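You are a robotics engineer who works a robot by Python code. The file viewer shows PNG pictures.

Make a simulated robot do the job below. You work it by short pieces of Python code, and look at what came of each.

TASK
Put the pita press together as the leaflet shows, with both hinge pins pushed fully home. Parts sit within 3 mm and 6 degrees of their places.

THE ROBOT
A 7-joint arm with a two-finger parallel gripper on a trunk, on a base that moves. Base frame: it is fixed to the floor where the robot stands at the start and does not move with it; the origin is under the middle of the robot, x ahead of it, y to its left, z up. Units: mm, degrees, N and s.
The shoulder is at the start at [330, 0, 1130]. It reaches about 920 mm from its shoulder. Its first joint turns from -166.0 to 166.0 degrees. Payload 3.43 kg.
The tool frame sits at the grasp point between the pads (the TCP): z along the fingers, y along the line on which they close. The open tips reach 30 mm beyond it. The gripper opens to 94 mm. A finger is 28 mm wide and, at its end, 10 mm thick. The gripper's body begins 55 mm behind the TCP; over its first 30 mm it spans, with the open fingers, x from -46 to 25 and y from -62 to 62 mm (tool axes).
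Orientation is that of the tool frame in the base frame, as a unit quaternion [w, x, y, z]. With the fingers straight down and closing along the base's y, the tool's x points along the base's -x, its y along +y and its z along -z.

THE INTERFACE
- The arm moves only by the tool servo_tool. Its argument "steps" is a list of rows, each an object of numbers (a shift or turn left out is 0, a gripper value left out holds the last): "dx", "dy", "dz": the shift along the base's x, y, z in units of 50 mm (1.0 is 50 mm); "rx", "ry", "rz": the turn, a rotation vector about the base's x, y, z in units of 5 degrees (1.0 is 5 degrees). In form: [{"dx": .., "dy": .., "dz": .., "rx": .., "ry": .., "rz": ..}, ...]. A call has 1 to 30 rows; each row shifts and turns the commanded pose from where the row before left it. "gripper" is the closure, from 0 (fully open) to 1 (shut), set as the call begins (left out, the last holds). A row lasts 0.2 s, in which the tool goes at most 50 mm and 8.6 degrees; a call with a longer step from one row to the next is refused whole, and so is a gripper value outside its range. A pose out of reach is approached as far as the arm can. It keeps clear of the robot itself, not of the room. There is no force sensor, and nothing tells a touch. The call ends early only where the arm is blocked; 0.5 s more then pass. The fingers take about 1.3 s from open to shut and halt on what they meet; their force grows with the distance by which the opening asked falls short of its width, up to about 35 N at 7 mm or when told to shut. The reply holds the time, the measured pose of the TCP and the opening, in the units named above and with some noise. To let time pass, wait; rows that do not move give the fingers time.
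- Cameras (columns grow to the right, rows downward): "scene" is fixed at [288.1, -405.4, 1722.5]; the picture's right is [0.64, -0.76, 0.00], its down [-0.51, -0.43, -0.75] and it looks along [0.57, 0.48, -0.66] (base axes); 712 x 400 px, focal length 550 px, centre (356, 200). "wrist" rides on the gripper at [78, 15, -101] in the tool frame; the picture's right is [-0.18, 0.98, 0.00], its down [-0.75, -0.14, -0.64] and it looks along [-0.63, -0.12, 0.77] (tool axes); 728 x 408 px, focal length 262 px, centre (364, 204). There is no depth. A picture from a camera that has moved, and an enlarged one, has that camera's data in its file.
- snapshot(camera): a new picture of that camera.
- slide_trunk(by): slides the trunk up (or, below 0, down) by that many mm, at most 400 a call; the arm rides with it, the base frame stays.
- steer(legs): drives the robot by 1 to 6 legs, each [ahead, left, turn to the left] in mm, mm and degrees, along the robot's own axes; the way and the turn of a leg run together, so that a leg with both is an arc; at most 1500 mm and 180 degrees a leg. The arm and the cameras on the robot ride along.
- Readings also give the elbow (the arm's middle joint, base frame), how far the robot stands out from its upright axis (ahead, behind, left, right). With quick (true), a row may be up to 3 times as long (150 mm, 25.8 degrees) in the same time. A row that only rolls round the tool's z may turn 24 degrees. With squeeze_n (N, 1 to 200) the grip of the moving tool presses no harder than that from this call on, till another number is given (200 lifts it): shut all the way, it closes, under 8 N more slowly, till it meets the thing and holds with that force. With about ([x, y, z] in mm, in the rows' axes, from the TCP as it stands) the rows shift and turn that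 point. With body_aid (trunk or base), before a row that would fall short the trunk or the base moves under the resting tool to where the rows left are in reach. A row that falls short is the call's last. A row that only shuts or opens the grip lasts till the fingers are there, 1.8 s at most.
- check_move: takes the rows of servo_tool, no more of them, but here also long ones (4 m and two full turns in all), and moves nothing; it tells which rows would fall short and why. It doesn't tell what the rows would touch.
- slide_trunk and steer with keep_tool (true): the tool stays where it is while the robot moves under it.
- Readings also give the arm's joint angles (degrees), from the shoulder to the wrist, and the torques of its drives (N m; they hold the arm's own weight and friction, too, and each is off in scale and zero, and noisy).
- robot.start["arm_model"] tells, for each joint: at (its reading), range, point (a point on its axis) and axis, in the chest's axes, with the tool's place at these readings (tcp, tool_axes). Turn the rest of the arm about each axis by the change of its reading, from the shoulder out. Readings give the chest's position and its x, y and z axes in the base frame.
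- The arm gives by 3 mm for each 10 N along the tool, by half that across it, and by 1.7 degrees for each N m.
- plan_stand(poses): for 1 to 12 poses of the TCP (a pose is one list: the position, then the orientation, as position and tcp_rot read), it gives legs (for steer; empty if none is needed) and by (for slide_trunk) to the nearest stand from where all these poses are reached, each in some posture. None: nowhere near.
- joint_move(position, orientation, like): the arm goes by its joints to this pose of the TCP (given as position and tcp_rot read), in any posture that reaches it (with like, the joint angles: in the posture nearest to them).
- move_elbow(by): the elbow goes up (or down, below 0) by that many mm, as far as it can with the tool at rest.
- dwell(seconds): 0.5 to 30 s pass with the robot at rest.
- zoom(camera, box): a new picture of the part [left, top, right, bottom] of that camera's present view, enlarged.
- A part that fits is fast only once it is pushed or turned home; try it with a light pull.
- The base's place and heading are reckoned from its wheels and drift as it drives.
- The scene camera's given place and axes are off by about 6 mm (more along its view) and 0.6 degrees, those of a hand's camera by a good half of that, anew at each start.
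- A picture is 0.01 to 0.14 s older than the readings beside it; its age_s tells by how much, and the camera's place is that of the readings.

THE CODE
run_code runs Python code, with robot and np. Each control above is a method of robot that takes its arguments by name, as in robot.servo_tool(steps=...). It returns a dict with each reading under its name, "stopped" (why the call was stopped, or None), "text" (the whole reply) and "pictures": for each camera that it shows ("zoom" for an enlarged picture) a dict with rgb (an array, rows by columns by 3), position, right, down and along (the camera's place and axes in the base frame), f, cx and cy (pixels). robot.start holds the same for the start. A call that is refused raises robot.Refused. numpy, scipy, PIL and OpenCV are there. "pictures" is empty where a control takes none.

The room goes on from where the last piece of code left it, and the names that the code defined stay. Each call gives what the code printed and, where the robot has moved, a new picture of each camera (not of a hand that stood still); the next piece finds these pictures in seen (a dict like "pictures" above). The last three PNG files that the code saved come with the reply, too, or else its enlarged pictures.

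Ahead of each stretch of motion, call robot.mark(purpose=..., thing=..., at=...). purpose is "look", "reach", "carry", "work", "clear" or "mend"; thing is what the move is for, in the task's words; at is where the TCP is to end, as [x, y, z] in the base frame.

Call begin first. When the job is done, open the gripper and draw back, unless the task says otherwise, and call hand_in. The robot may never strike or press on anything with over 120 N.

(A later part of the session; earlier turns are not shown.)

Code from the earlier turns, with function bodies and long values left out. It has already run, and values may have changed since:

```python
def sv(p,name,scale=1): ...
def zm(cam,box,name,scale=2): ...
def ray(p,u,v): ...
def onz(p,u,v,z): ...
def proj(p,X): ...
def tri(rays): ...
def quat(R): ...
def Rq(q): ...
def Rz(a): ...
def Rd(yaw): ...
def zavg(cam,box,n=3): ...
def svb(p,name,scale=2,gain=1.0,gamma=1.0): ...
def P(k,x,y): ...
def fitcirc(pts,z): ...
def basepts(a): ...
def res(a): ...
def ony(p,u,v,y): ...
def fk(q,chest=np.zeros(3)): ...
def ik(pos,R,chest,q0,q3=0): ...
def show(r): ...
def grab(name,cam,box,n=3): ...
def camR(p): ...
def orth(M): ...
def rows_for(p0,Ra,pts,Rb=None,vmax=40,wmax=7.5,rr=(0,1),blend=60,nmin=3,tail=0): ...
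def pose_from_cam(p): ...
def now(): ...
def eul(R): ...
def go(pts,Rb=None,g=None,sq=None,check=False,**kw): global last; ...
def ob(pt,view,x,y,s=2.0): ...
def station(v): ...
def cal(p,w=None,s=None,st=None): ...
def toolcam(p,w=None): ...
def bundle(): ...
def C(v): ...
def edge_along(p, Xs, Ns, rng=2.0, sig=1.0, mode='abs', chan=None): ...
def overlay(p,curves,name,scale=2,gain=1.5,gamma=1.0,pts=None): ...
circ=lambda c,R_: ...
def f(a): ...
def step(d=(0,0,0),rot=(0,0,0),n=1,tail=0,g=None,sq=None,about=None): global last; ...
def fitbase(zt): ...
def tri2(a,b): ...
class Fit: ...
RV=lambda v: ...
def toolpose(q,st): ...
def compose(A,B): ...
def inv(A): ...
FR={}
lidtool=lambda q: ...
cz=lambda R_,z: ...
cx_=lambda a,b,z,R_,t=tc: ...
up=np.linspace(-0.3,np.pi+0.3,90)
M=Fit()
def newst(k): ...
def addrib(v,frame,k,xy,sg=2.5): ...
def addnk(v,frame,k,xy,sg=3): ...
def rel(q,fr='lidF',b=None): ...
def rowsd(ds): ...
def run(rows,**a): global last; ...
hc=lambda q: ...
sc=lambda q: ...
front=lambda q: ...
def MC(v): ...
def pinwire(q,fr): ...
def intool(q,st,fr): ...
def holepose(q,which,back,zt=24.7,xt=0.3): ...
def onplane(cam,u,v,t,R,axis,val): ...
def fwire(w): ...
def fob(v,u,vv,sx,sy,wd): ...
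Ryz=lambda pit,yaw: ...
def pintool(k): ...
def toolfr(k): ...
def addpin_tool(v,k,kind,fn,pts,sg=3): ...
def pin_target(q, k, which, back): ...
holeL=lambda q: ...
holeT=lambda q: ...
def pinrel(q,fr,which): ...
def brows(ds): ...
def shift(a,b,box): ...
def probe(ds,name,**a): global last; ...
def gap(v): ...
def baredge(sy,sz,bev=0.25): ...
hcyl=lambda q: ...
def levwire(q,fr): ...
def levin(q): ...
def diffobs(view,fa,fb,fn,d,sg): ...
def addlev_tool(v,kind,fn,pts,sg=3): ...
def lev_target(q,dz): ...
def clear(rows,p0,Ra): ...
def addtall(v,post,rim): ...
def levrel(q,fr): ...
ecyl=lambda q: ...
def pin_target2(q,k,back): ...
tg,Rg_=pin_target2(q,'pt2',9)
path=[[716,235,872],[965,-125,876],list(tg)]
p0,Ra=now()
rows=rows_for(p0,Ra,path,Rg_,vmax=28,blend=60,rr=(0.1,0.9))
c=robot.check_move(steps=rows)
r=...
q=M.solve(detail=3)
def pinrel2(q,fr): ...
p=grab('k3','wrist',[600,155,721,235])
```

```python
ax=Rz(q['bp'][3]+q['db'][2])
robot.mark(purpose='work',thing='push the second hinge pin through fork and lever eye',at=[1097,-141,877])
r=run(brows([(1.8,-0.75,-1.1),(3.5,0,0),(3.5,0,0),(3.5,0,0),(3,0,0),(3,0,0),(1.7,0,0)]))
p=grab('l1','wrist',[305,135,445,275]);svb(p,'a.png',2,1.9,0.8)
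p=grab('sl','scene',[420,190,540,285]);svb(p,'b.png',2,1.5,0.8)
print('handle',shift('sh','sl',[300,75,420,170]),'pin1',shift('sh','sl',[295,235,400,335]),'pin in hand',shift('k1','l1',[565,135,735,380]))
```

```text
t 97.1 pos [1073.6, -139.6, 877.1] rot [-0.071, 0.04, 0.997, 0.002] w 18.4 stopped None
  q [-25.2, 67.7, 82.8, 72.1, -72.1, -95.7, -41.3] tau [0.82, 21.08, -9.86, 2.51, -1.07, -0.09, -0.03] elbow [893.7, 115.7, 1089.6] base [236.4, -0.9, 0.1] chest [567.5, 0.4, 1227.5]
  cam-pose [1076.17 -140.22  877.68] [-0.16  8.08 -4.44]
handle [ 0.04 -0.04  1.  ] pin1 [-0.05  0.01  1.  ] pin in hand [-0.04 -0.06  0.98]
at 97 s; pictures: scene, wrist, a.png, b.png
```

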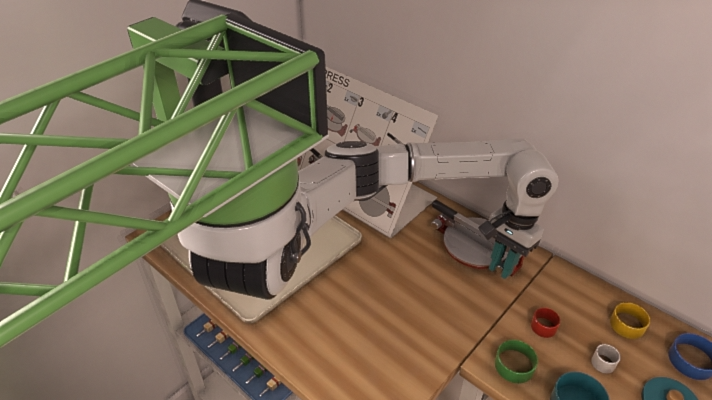

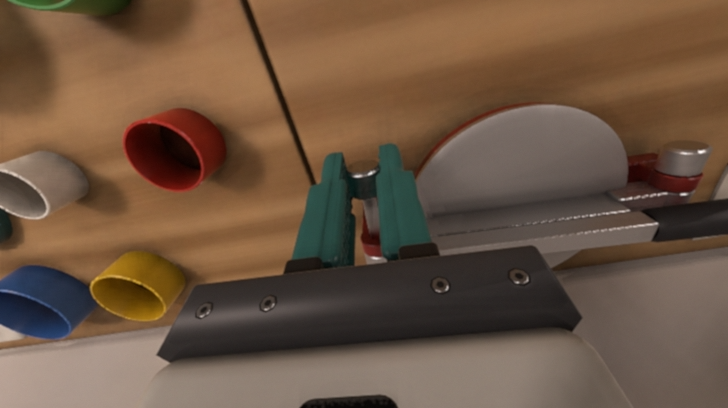

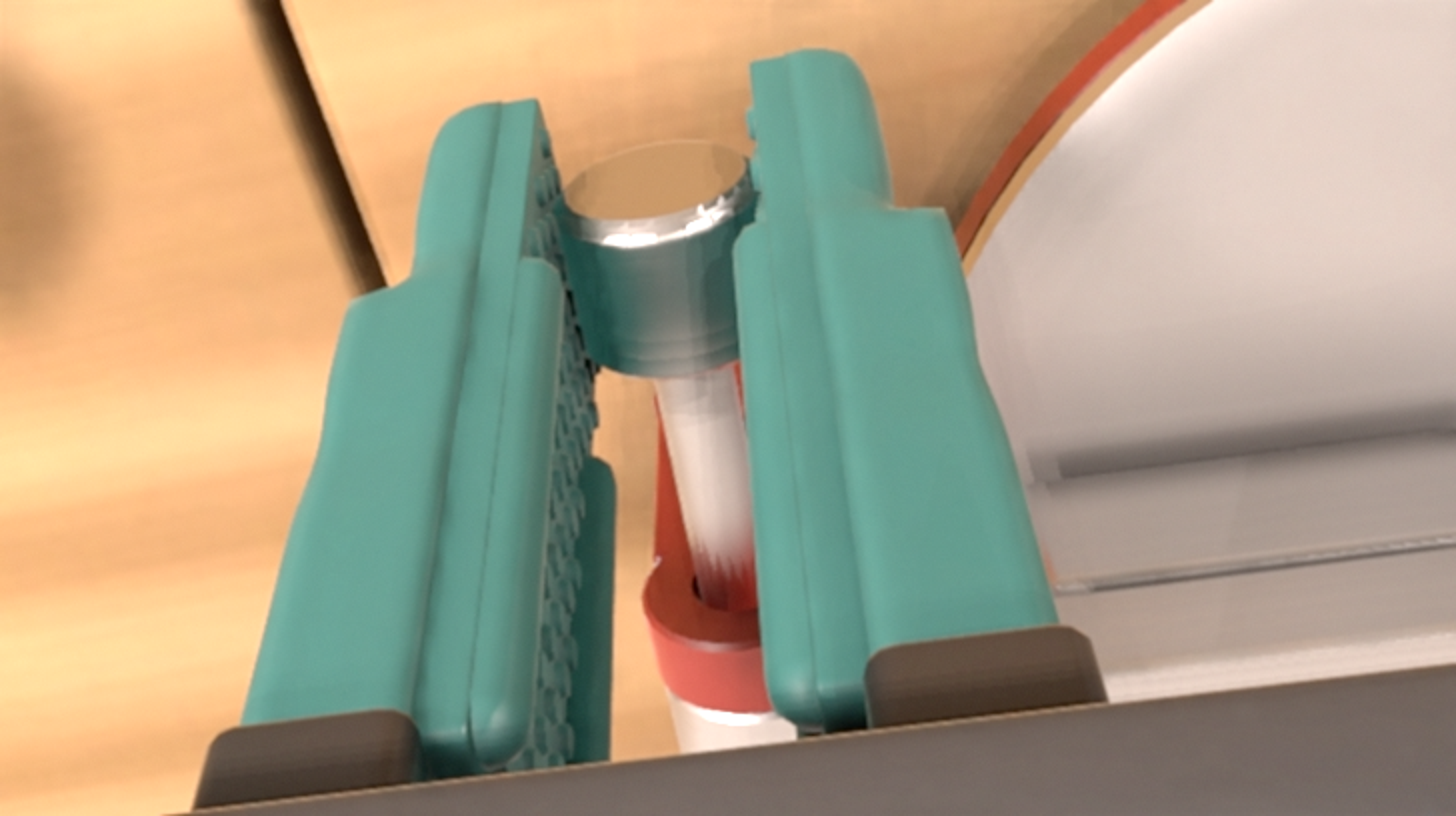

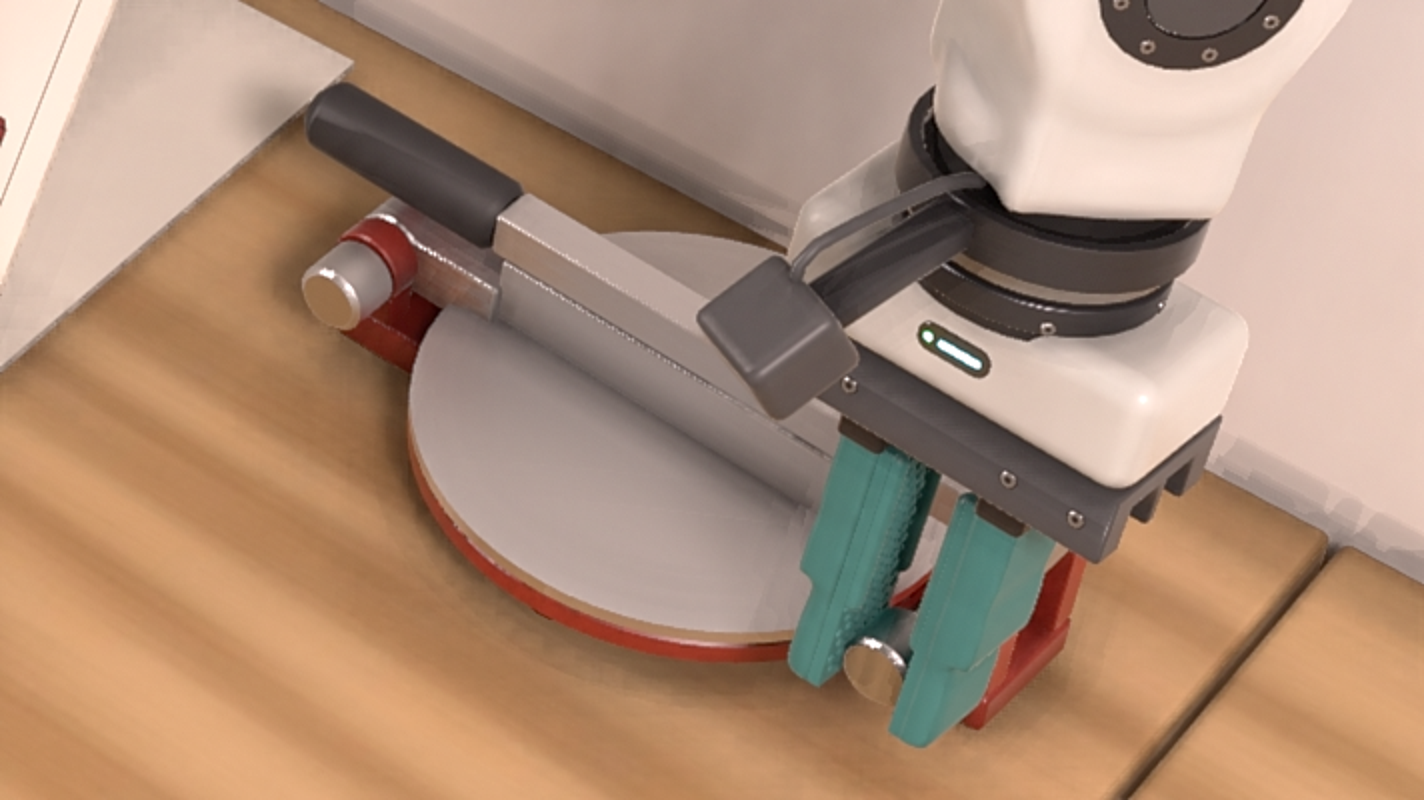

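```python
r=run(brows([(2,0,0),(3,0,0),(3.5,0,0),(3.5,0,0),(3.5,0,0),(3,0,0),(2,0,0)]))
p=grab('m1','wrist',[305,135,445,275]);svb(p,'a.png',2,1.9,0.8)
p=grab('sm','scene',[420,190,540,285]);svb(p,'b.png',2,1.5,0.8)
print('handle',shift('sh','sm',[300,75,420,170]),'pin1',shift('sh','sm',[295,235,400,335]),'pin in hand',shift('k1','m1',[565,135,735,380]))
```

```text
t 98.8 pos [1094.8, -142.3, 877.9] rot [-0.07, 0.04, 0.997, 0.001] w 18.4 stopped None
  q [-22.7, 68.5, 81.5, 66.5, -72.0, -95.0, -38.1] tau [1.55, 20.92, -9.14, 2.51, -1.04, 0.12, -0.02] elbow [901.3, 98.3, 1095.8] base [236.4, -0.9, 0.1] chest [567.5, 0.4, 1227.6]
  cam-pose [1097.02 -143.98  877.66] [-0.19  8.01 -4.35]
handle [0.16 0.87 0.99] pin1 [-0.18  0.07  0.99] pin in hand [ 0.09 -0.06  0.98]
at 99 s; pictures: scene, wrist, a.png, b.png
```

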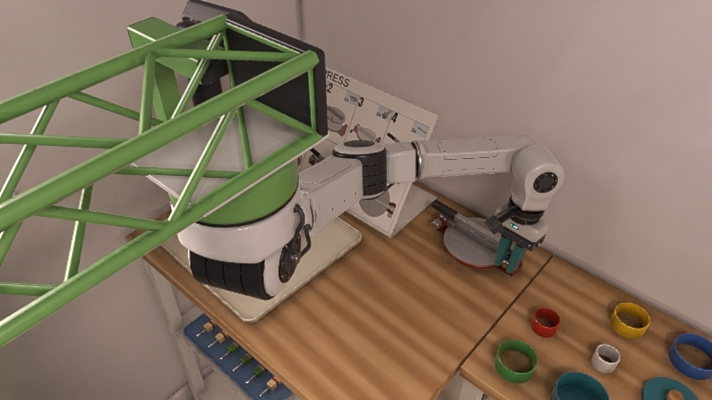

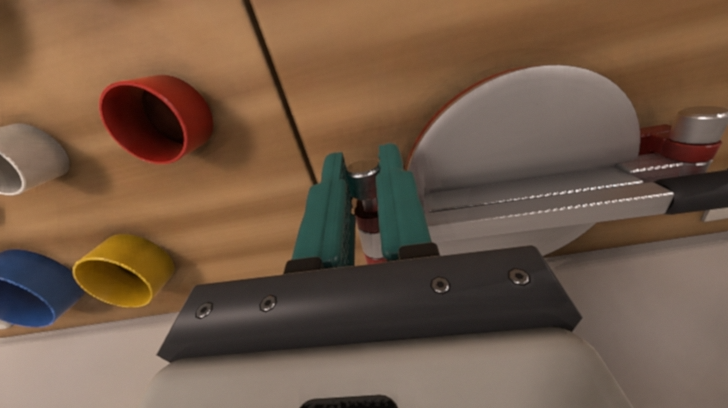

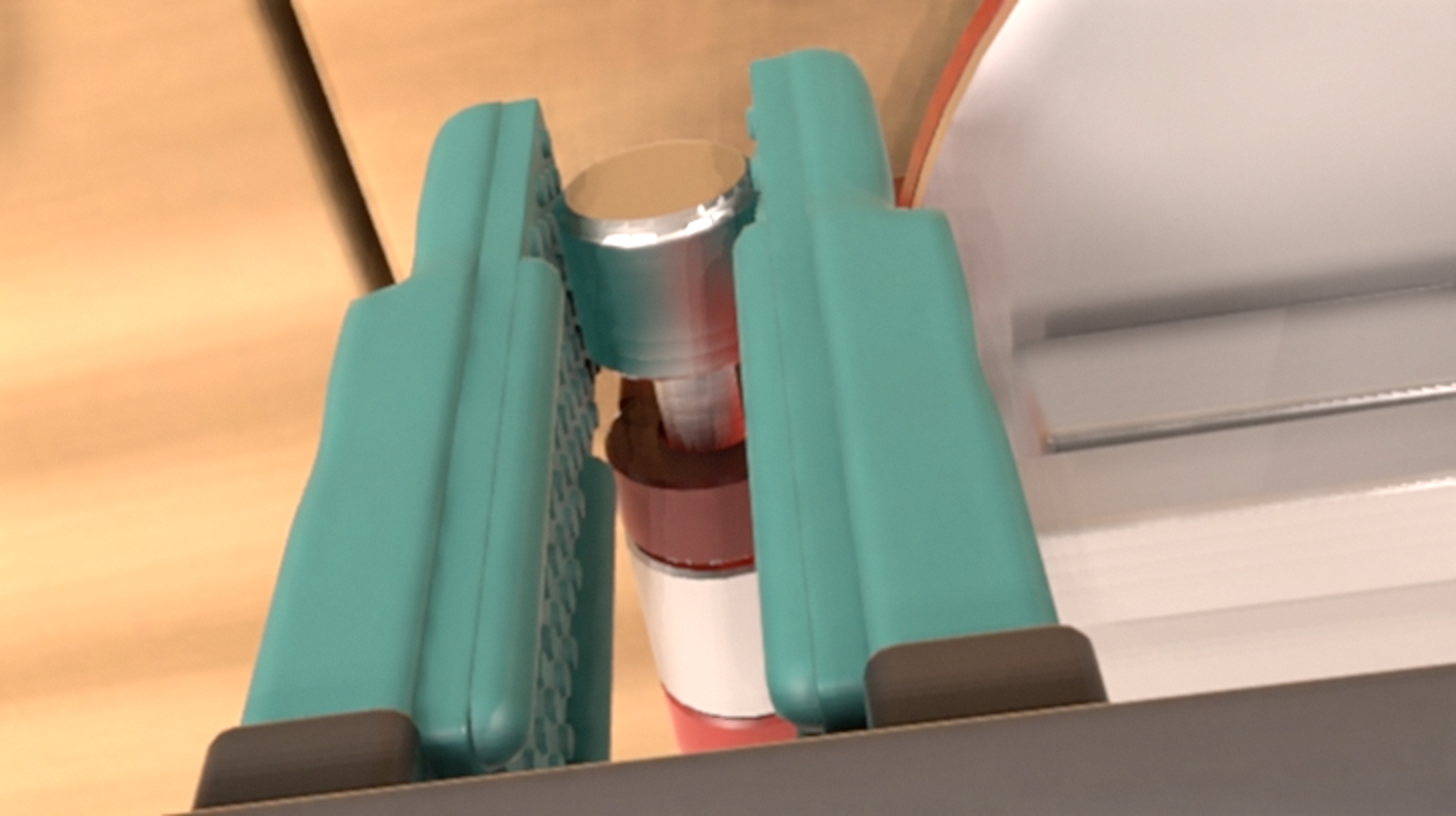

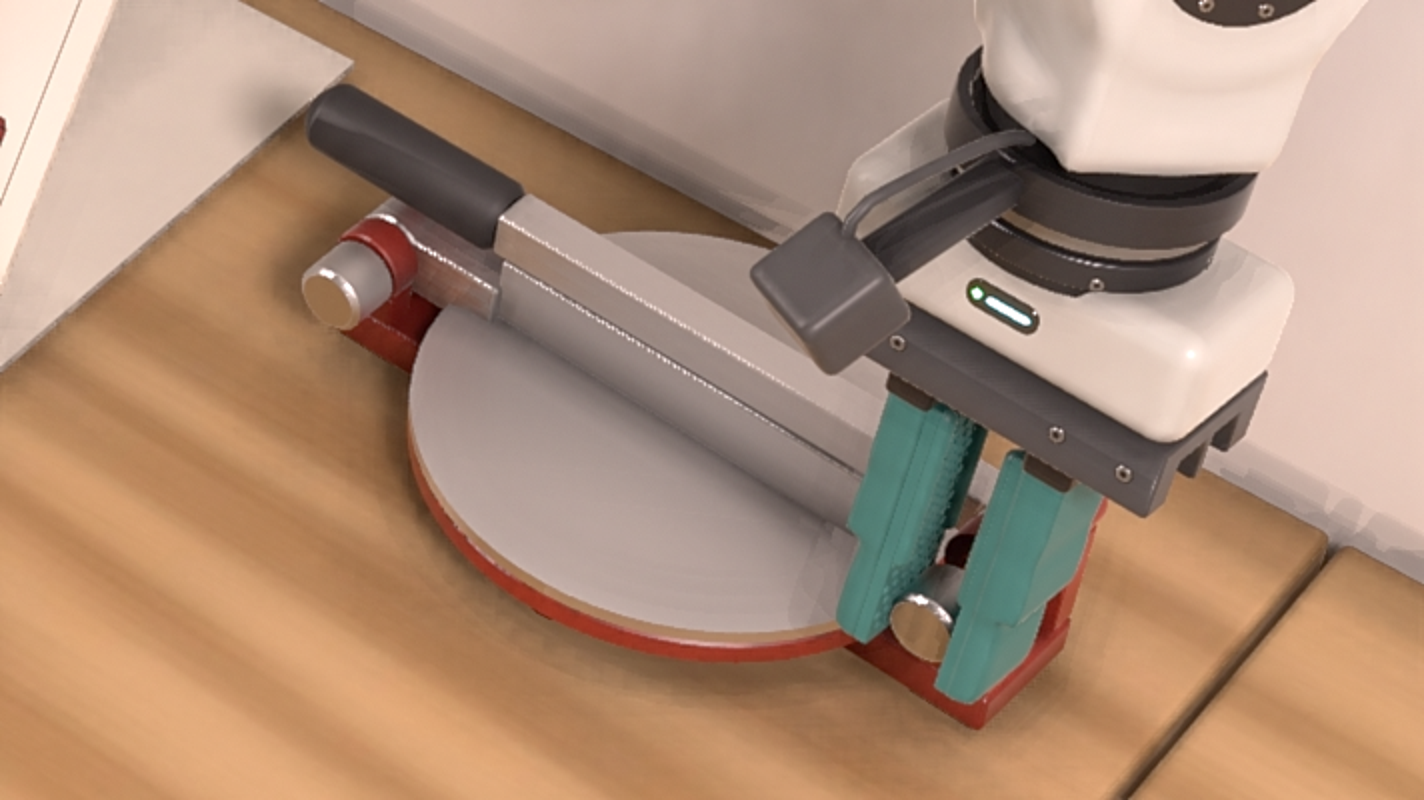

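```python
robot.mark(purpose='work',thing='shift the grip back on the second hinge pin to push it home',at=[1087,-142,877])
r=run([dict(dx=0.0)]+brows([(-2.3,0,0),(-4.4,0,0),(-2.8,0,0)]),gripper=0.745)
r=run([dict(dx=0.0)]*2,gripper=1.0,squeeze_n=25)
p=grab('n1','wrist',[305,135,445,275]);svb(p,'a.png',2,1.9,0.8)
if 17.5<r['width']<21:
    robot.mark(purpose='work',thing='push the second hinge pin fully home',at=[1098,-143,877])
    r=run(brows([(1.5,0,0),(2.5,0,0),(2.5,0,0),(2.5,0,0),(1.8,0,0),(1.2,0,0)]))
    p=grab('o1','wrist',[305,135,445,275]);print('pin in hand',shift('n1','o1',[580,200,735,330]))
    p=grab('o2','wrist',[340,175,400,235]);svb(p,'b.png',2,2.2,0.8);print(gap('o2'))
    p=grab('so','scene',[420,190,540,285]);svb(p,'c.png',2,1.5,0.8)
    print('handle',shift('sh','so',[300,75,420,170]),'pin1',shift('sh','so',[295,235,400,335]))
```

```text
t 101.2 pos [1085.3, -140.5, 876.9] rot [-0.068, 0.039, 0.997, 0.002] w 25.2 stopped None
  q [-23.9, 67.9, 81.9, 69.5, -71.6, -95.5, -39.7] tau [0.28, 19.82, -9.14, 2.23, -0.82, -0.28, -0.12] elbow [896.8, 109.7, 1090.3] base [236.4, -0.9, 0.1] chest [567.5, 0.3, 1227.6]
  cam-pose [1086.33 -141.12  876.57] [-0.23  7.93 -4.5 ]
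t 102.4 pos [1085.6, -140.2, 877.1] rot [-0.07, 0.038, 0.997, 0.002] w 18.4 stopped None
  q [-23.9, 67.9, 81.8, 69.3, -71.7, -95.6, -39.7] tau [0.41, 20.89, -9.46, 2.35, -0.99, -0.27, -0.04] elbow [896.4, 106.5, 1091.1] base [236.4, -0.9, 0.1] chest [567.5, 0.3, 1227.6]
  cam-pose [1085.84 -141.2   875.93] [-0.04  8.1  -4.44]
t 103.8 pos [1095.8, -142.1, 878.0] rot [-0.074, 0.039, 0.996, 0.002] w 18.4 stopped None
  q [-22.4, 68.3, 81.1, 65.9, -71.9, -95.5, -37.6] tau [-0.77, 22.62, -10.27, 0.0, 0.34, 1.02, -0.06] elbow [901.1, 97.1, 1094.2] base [236.4, -0.9, 0.1] chest [567.2, 0.4, 1227.7]
  cam-pose [1095.54 -141.94  876.61] [-0.17  8.42 -4.59]
pin in hand [-1.02  1.7   0.72]
(np.float64(542.8), np.float64(595.7), np.float64(2.48))
handle [0.04 0.75 0.99] pin1 [-0.61  0.01  0.97]
at 104 s; pictures: scene, wrist, a.png, b.png, c.png
```

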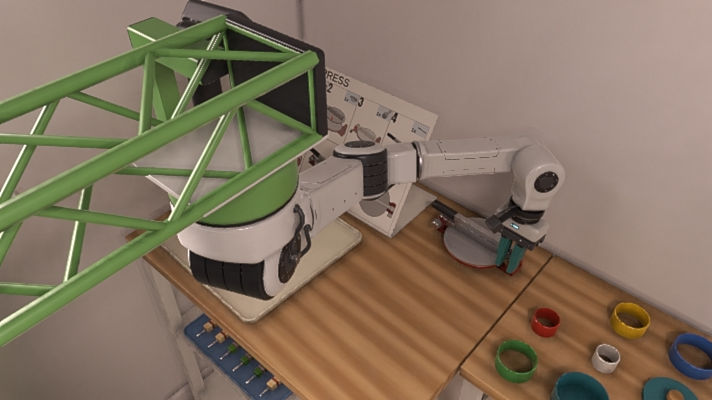

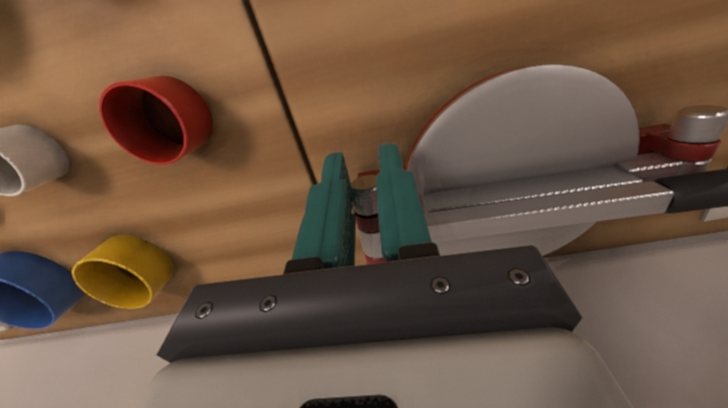

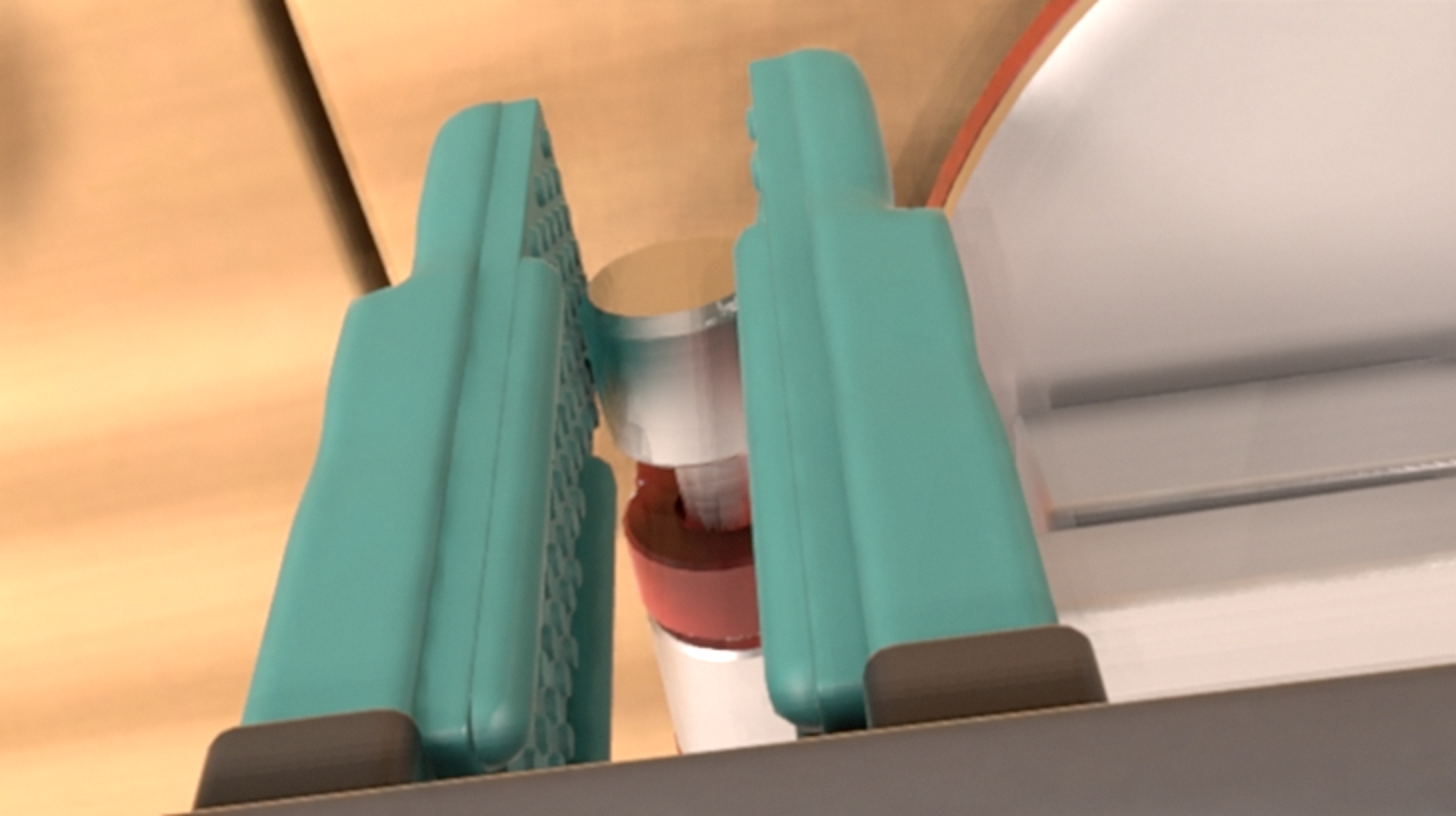

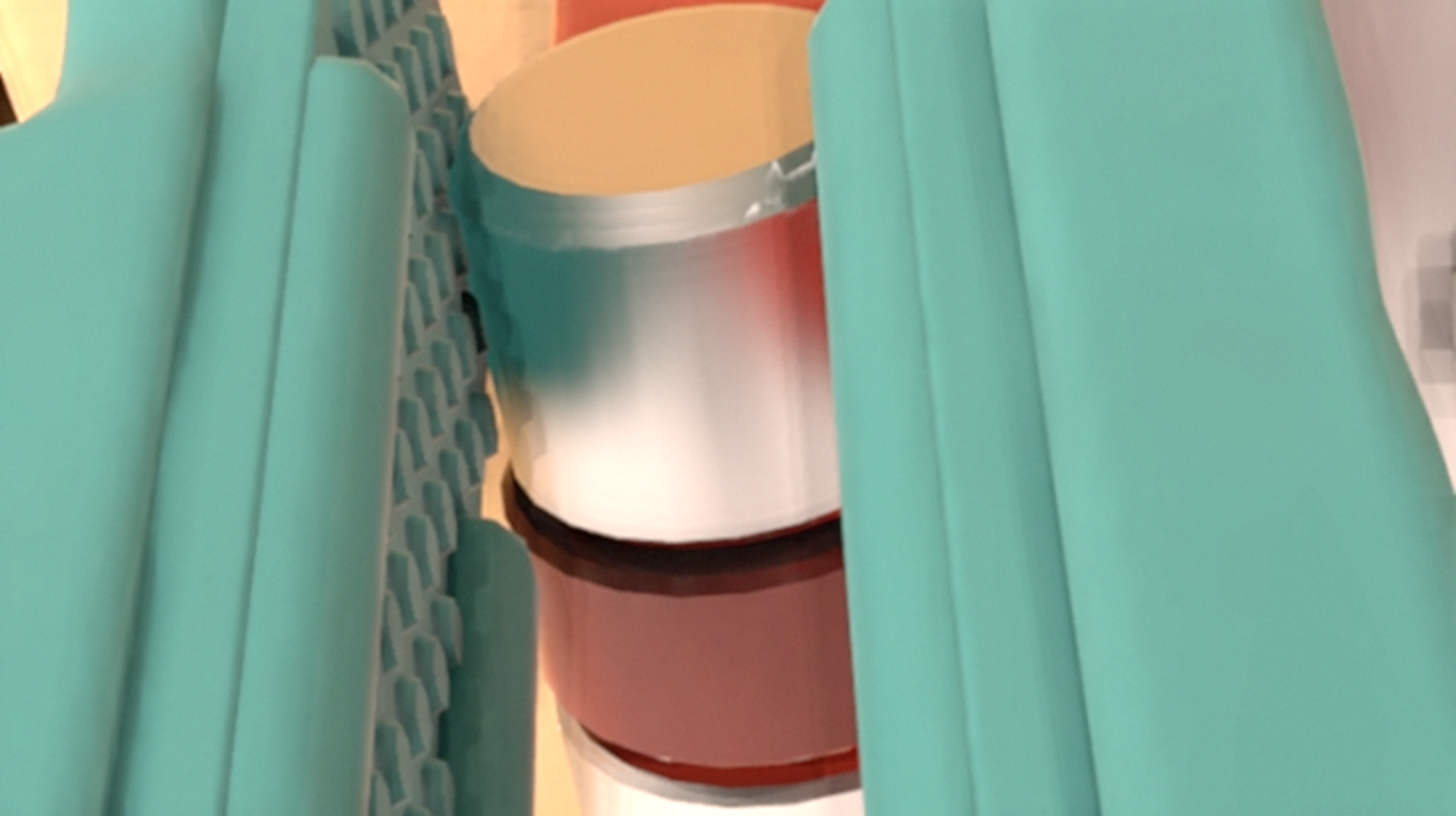

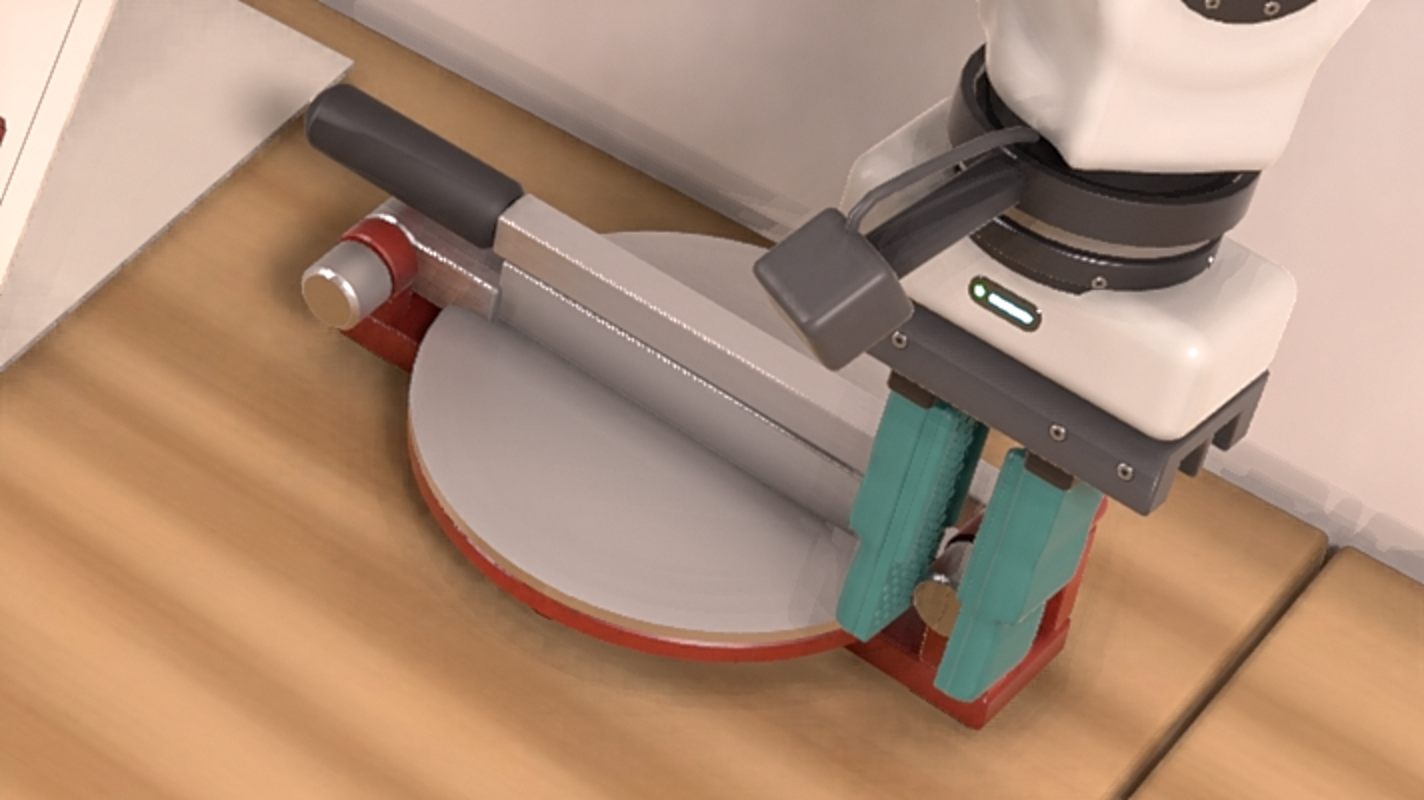

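```python
print(now())
p=robot.snapshot(camera='wrist')
from PIL import Image
Image.fromarray(p['pictures']['wrist']['rgb']).save('w.png')
p=robot.snapshot(camera='scene')
Image.fromarray(p['pictures']['scene']['rgb']).save('s.png')
print(p['text'])
```

```text
(array([1095.5423672 , -141.93731622,  876.60544078]), array([[-0.98603205,  0.07966241, -0.14626927],
       [ 0.07922053,  0.9968178 ,  0.00885299],
       [ 0.14650907, -0.00285819, -0.9892052 ]]))
taken
at 104 s; pictures: w.png, s.png
```

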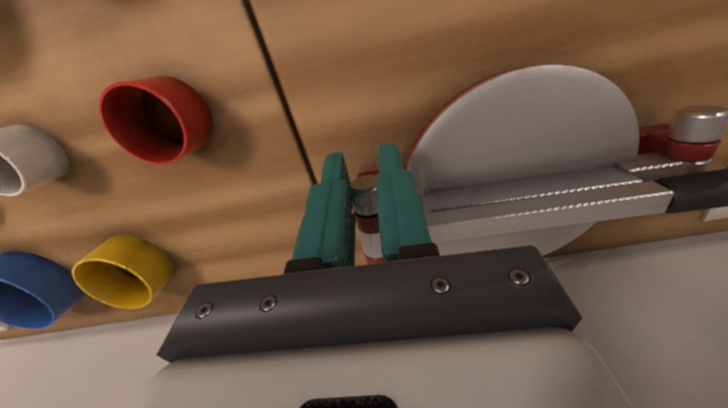

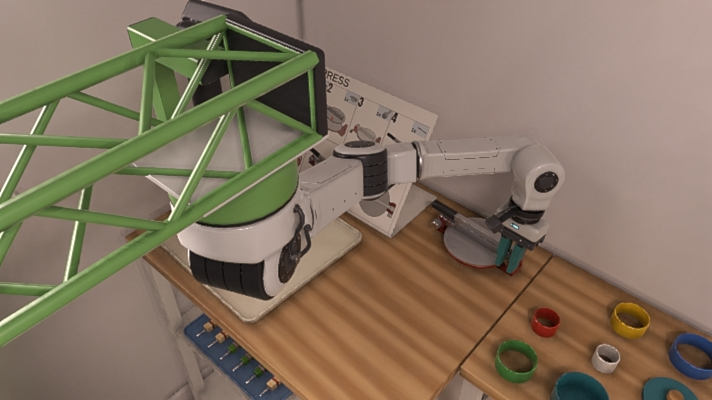

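```python
robot.mark(purpose='clear',thing='hinge pin (lever)',at=[1000,-135,925])
run([dict(dx=0.0)],gripper=0.6)
p=grab('w_rel','wrist',[280,120,460,290]); svb(p,'a.png',2,1.2,0.8)
```

```text
t 104.6 pos [1099.9, -141.6, 877.0] rot [-0.07, 0.041, 0.997, 0.005] w 37.6 stopped None
  q [-22.0, 68.5, 81.1, 65.5, -71.6, -95.4, -37.4] tau [0.42, 20.76, -8.66, 2.08, -0.8, -0.09, -0.16] elbow [901.9, 94.9, 1096.6] base [236.5, -0.9, 0.1] chest [567.7, 0.4, 1227.6]
  cam-pose [1099.05 -141.98  876.17] [ 0.25  8.18 -4.62]
at 105 s; pictures: scene, wrist, a.png
```

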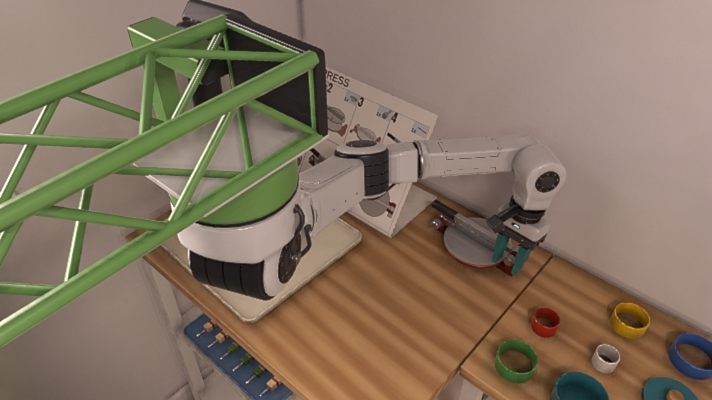

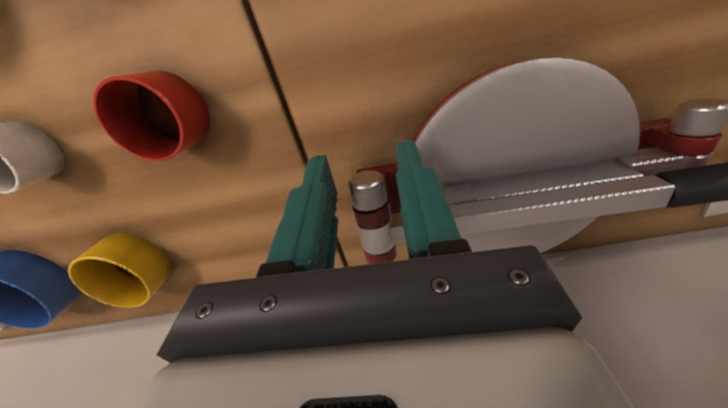

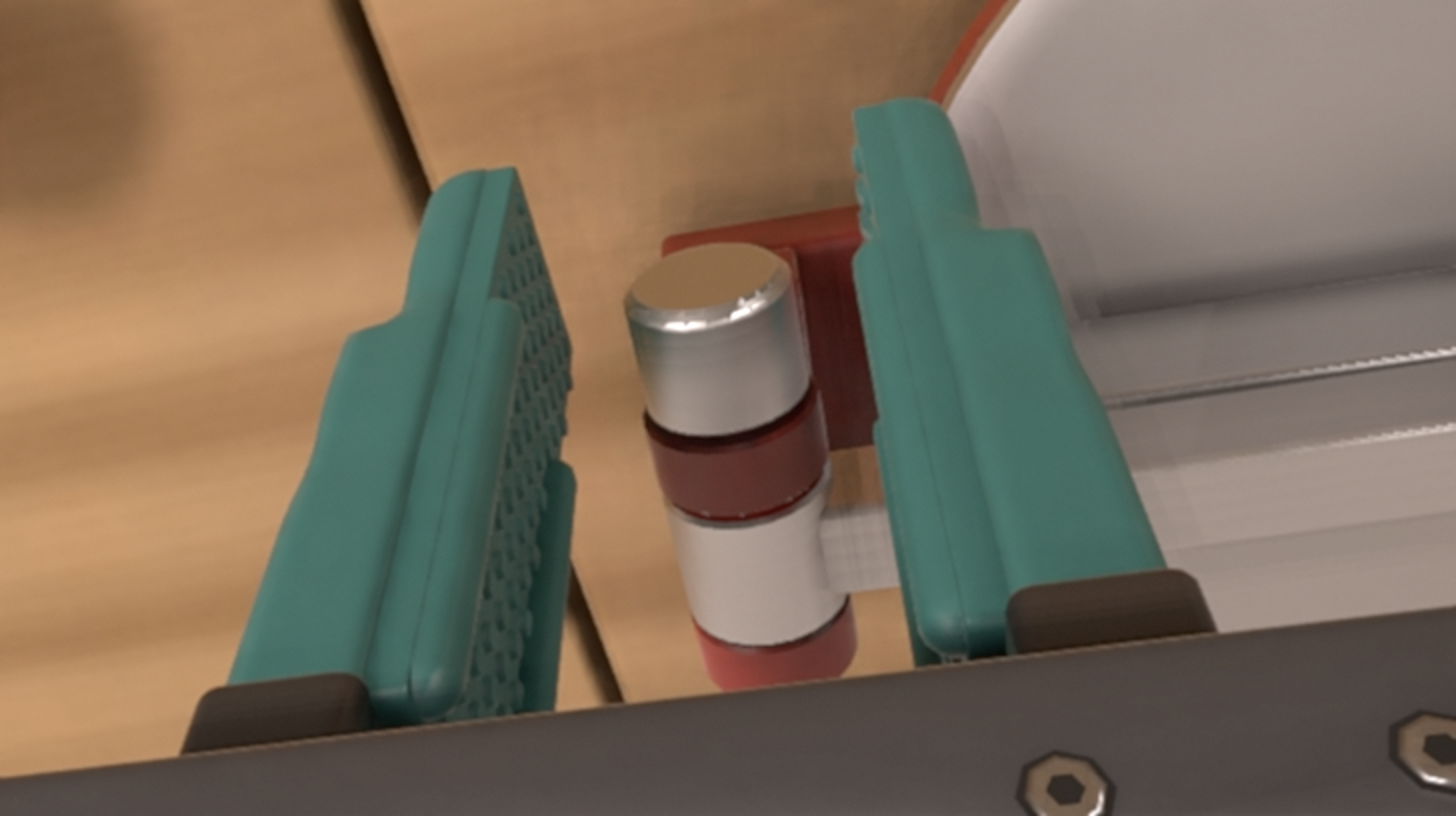

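```python
robot.mark(purpose='clear',thing='pita press',at=[1055,-142,1010])
pts=[np.array([1055.,-142,1010])]
p0,Ra=now()
rows=rows_for(p0,Ra,pts,None)
c=robot.check_move(steps=rows); print(c['text'])
```

```text
every row is in reach
at 105 s; pictures: scene, wrist
```

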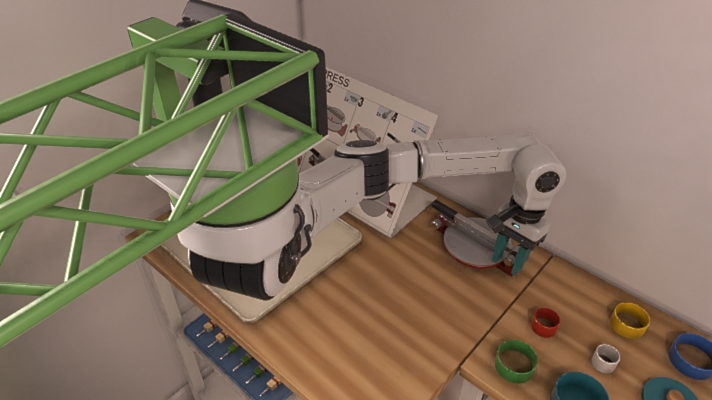

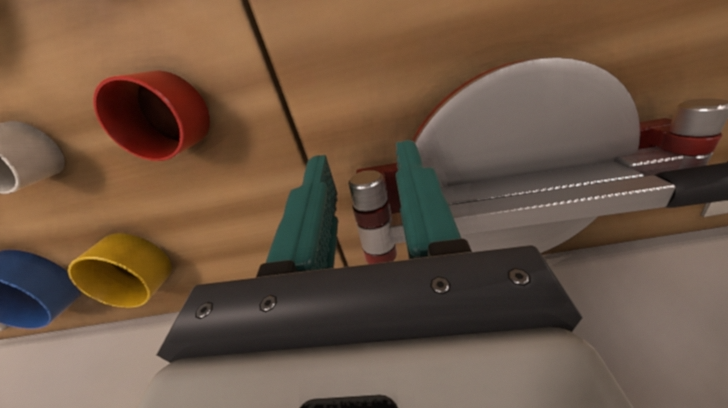

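```python
go(pts,None,g=0.0)
p=grab('fin_s','scene',[420,190,540,290]); svb(p,'a.png',2,1.2,0.8)
p=grab('fin_w','wrist',[330,110,660,295]); svb(p,'b.png',2,1.2,0.8)
```

```text
t 106.1 pos [1055.7, -141.0, 1012.2] rot [-0.072, 0.04, 0.997, 0.002] w 93.9 stopped None
  q [-27.2, 82.3, 82.6, 81.7, -87.6, -101.4, -49.8] tau [0.48, 20.25, -10.86, 0.34, -1.05, -0.3, -0.04] elbow [911.1, 137.0, 1179.6] base [236.4, -0.9, 0.1] chest [567.2, 1.6, 1224.0]
  n 5 cam-pose [1055.5  -141.39 1011.25] [-0.24  8.22 -4.68] err [0.5  0.61 1.25]
at 106 s; pictures: scene, wrist, a.png, b.png
```

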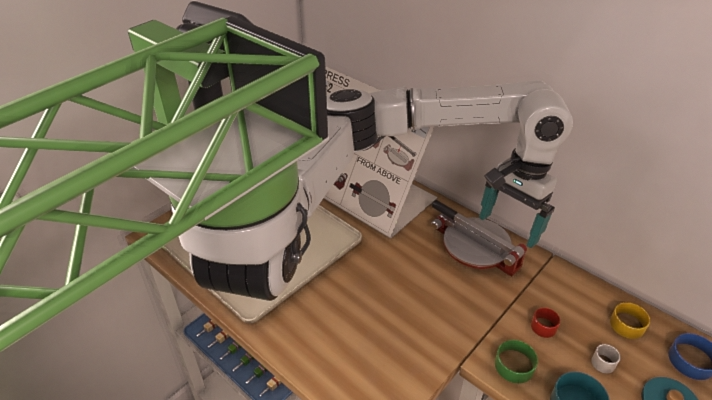

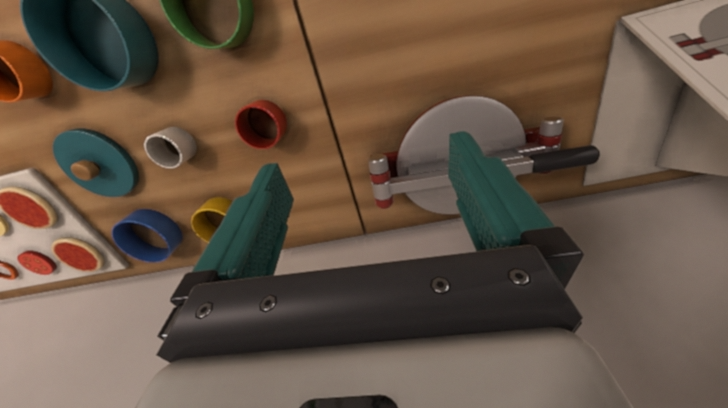

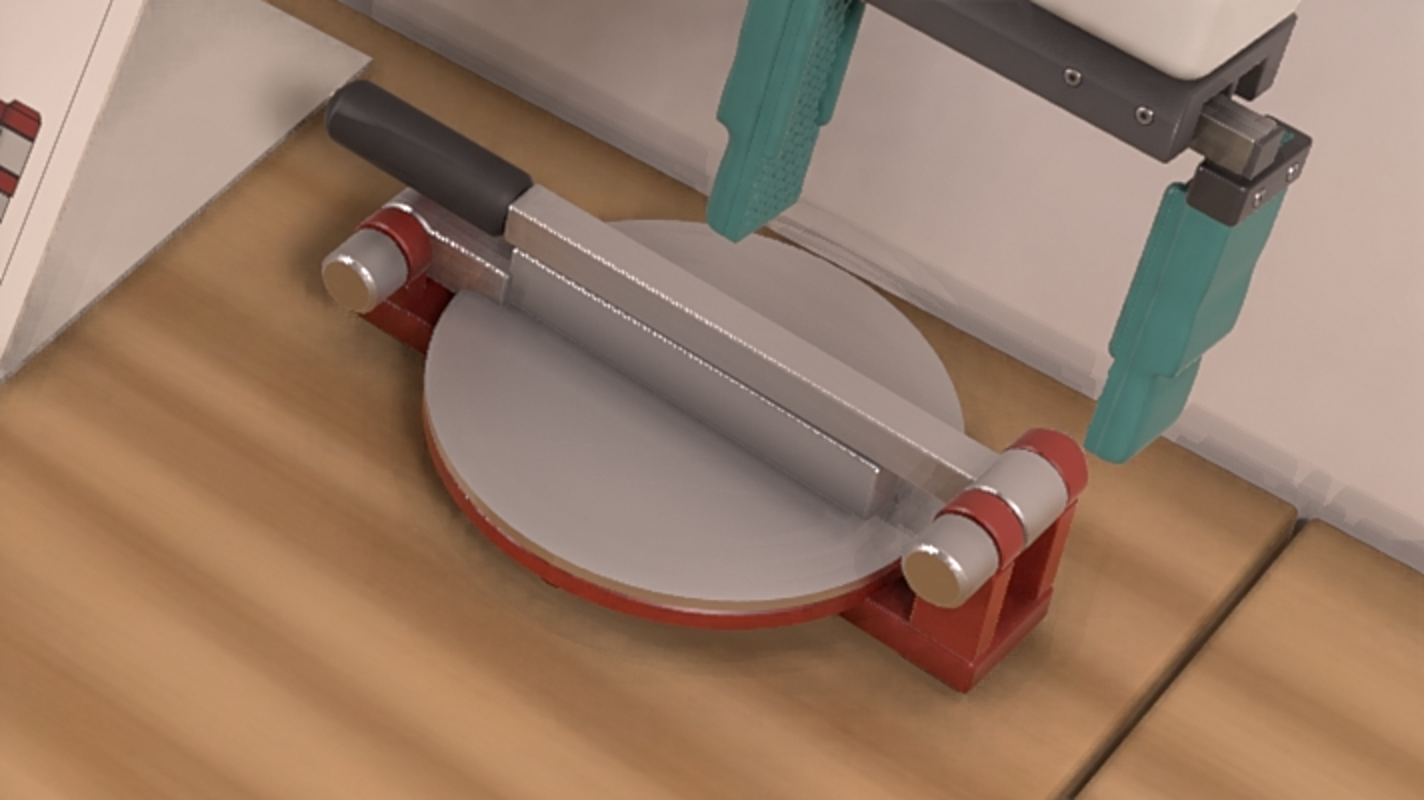

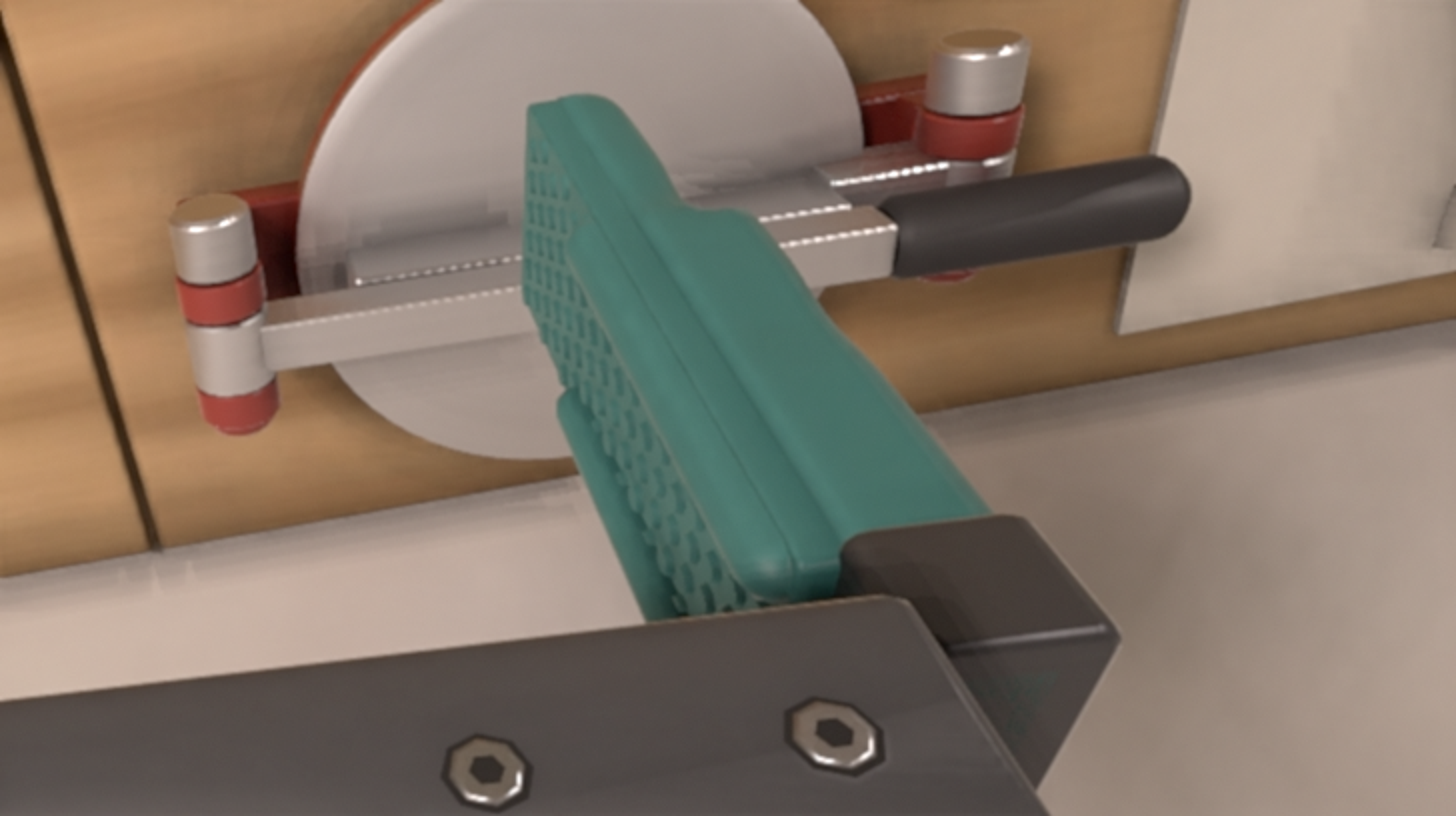

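```python
a=grab('f1','wrist',[350,150,420,215],4); b=grab('f2','wrist',[515,112,585,177],4)
def im(p,h=700):
    x=np.clip((p['rgb']/255*1.2)**0.8*255,0,255).astype(np.uint8); i=Image.fromarray(x); return np.array(i.resize((int(i.width*h/i.height),h),Image.LANCZOS))
Image.fromarray(np.hstack([im(a),im(b)])).save('a.png')
p=grab('f3','scene',[325,130,445,230]); svb(p,'b.png',2,1.1,0.9)
p=grab('f4','scene',[150,180,400,340]); svb(p,'c.png',1,1.1,0.9)
```

```text
at 106 s; pictures: b.png, c.png
```

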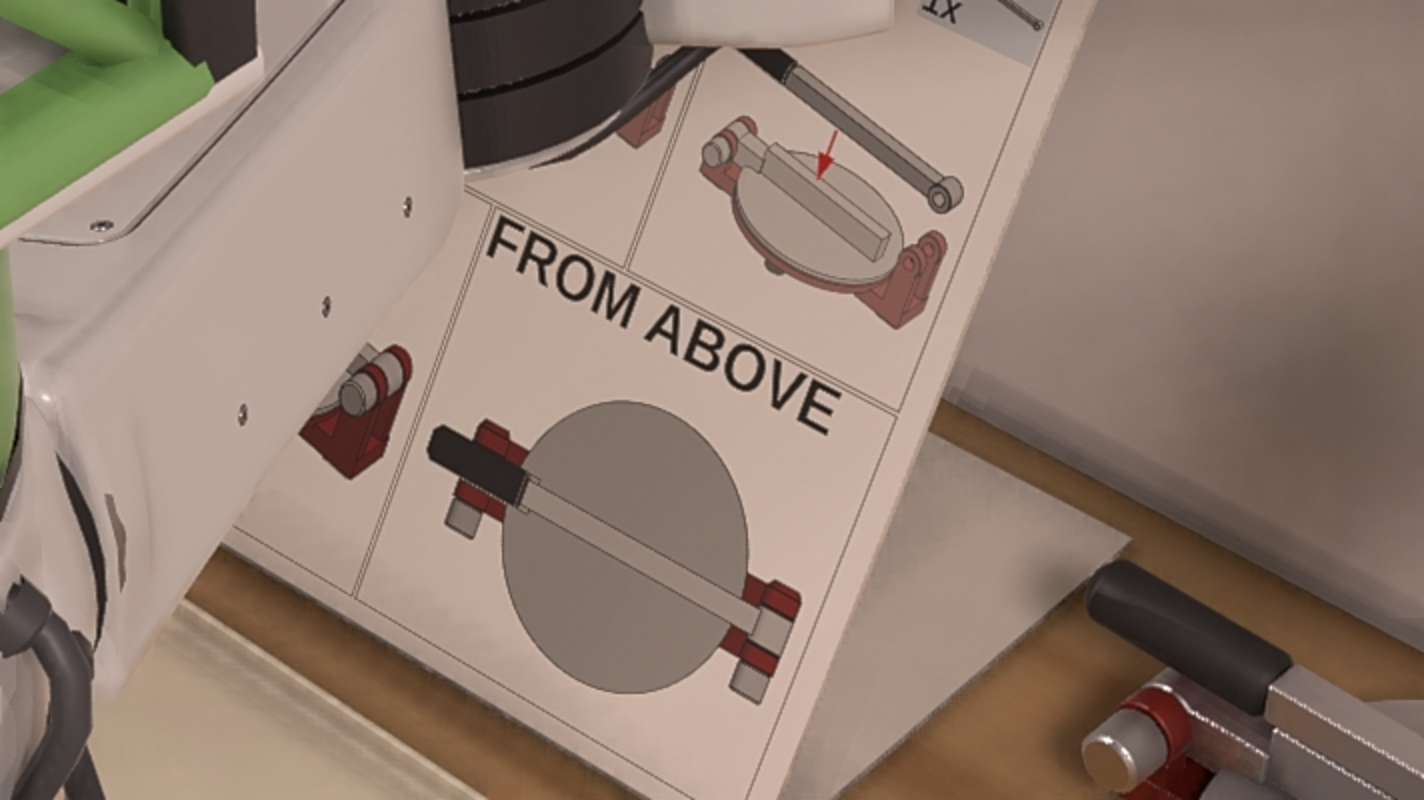

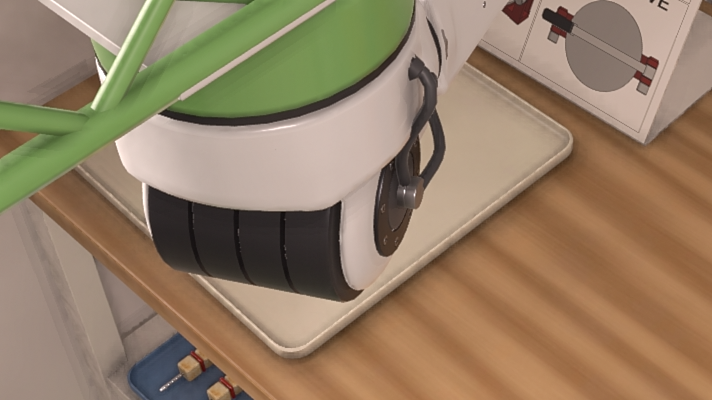

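```python
Image.fromarray(np.hstack([im(a),im(b)])).save('heads.png')
```

```text
at 106 s; pictures: none, as the robot has not moved
```

```python
a=grab('f1','wrist',[335,150,445,212],4); svb(a,'a.png',2,1.2,0.8)
b=grab('f2','wrist',[495,112,605,174],4); svb(b,'b.png',2,1.2,0.8)
```

```text
at 106 s; pictures: a.png, b.png
```

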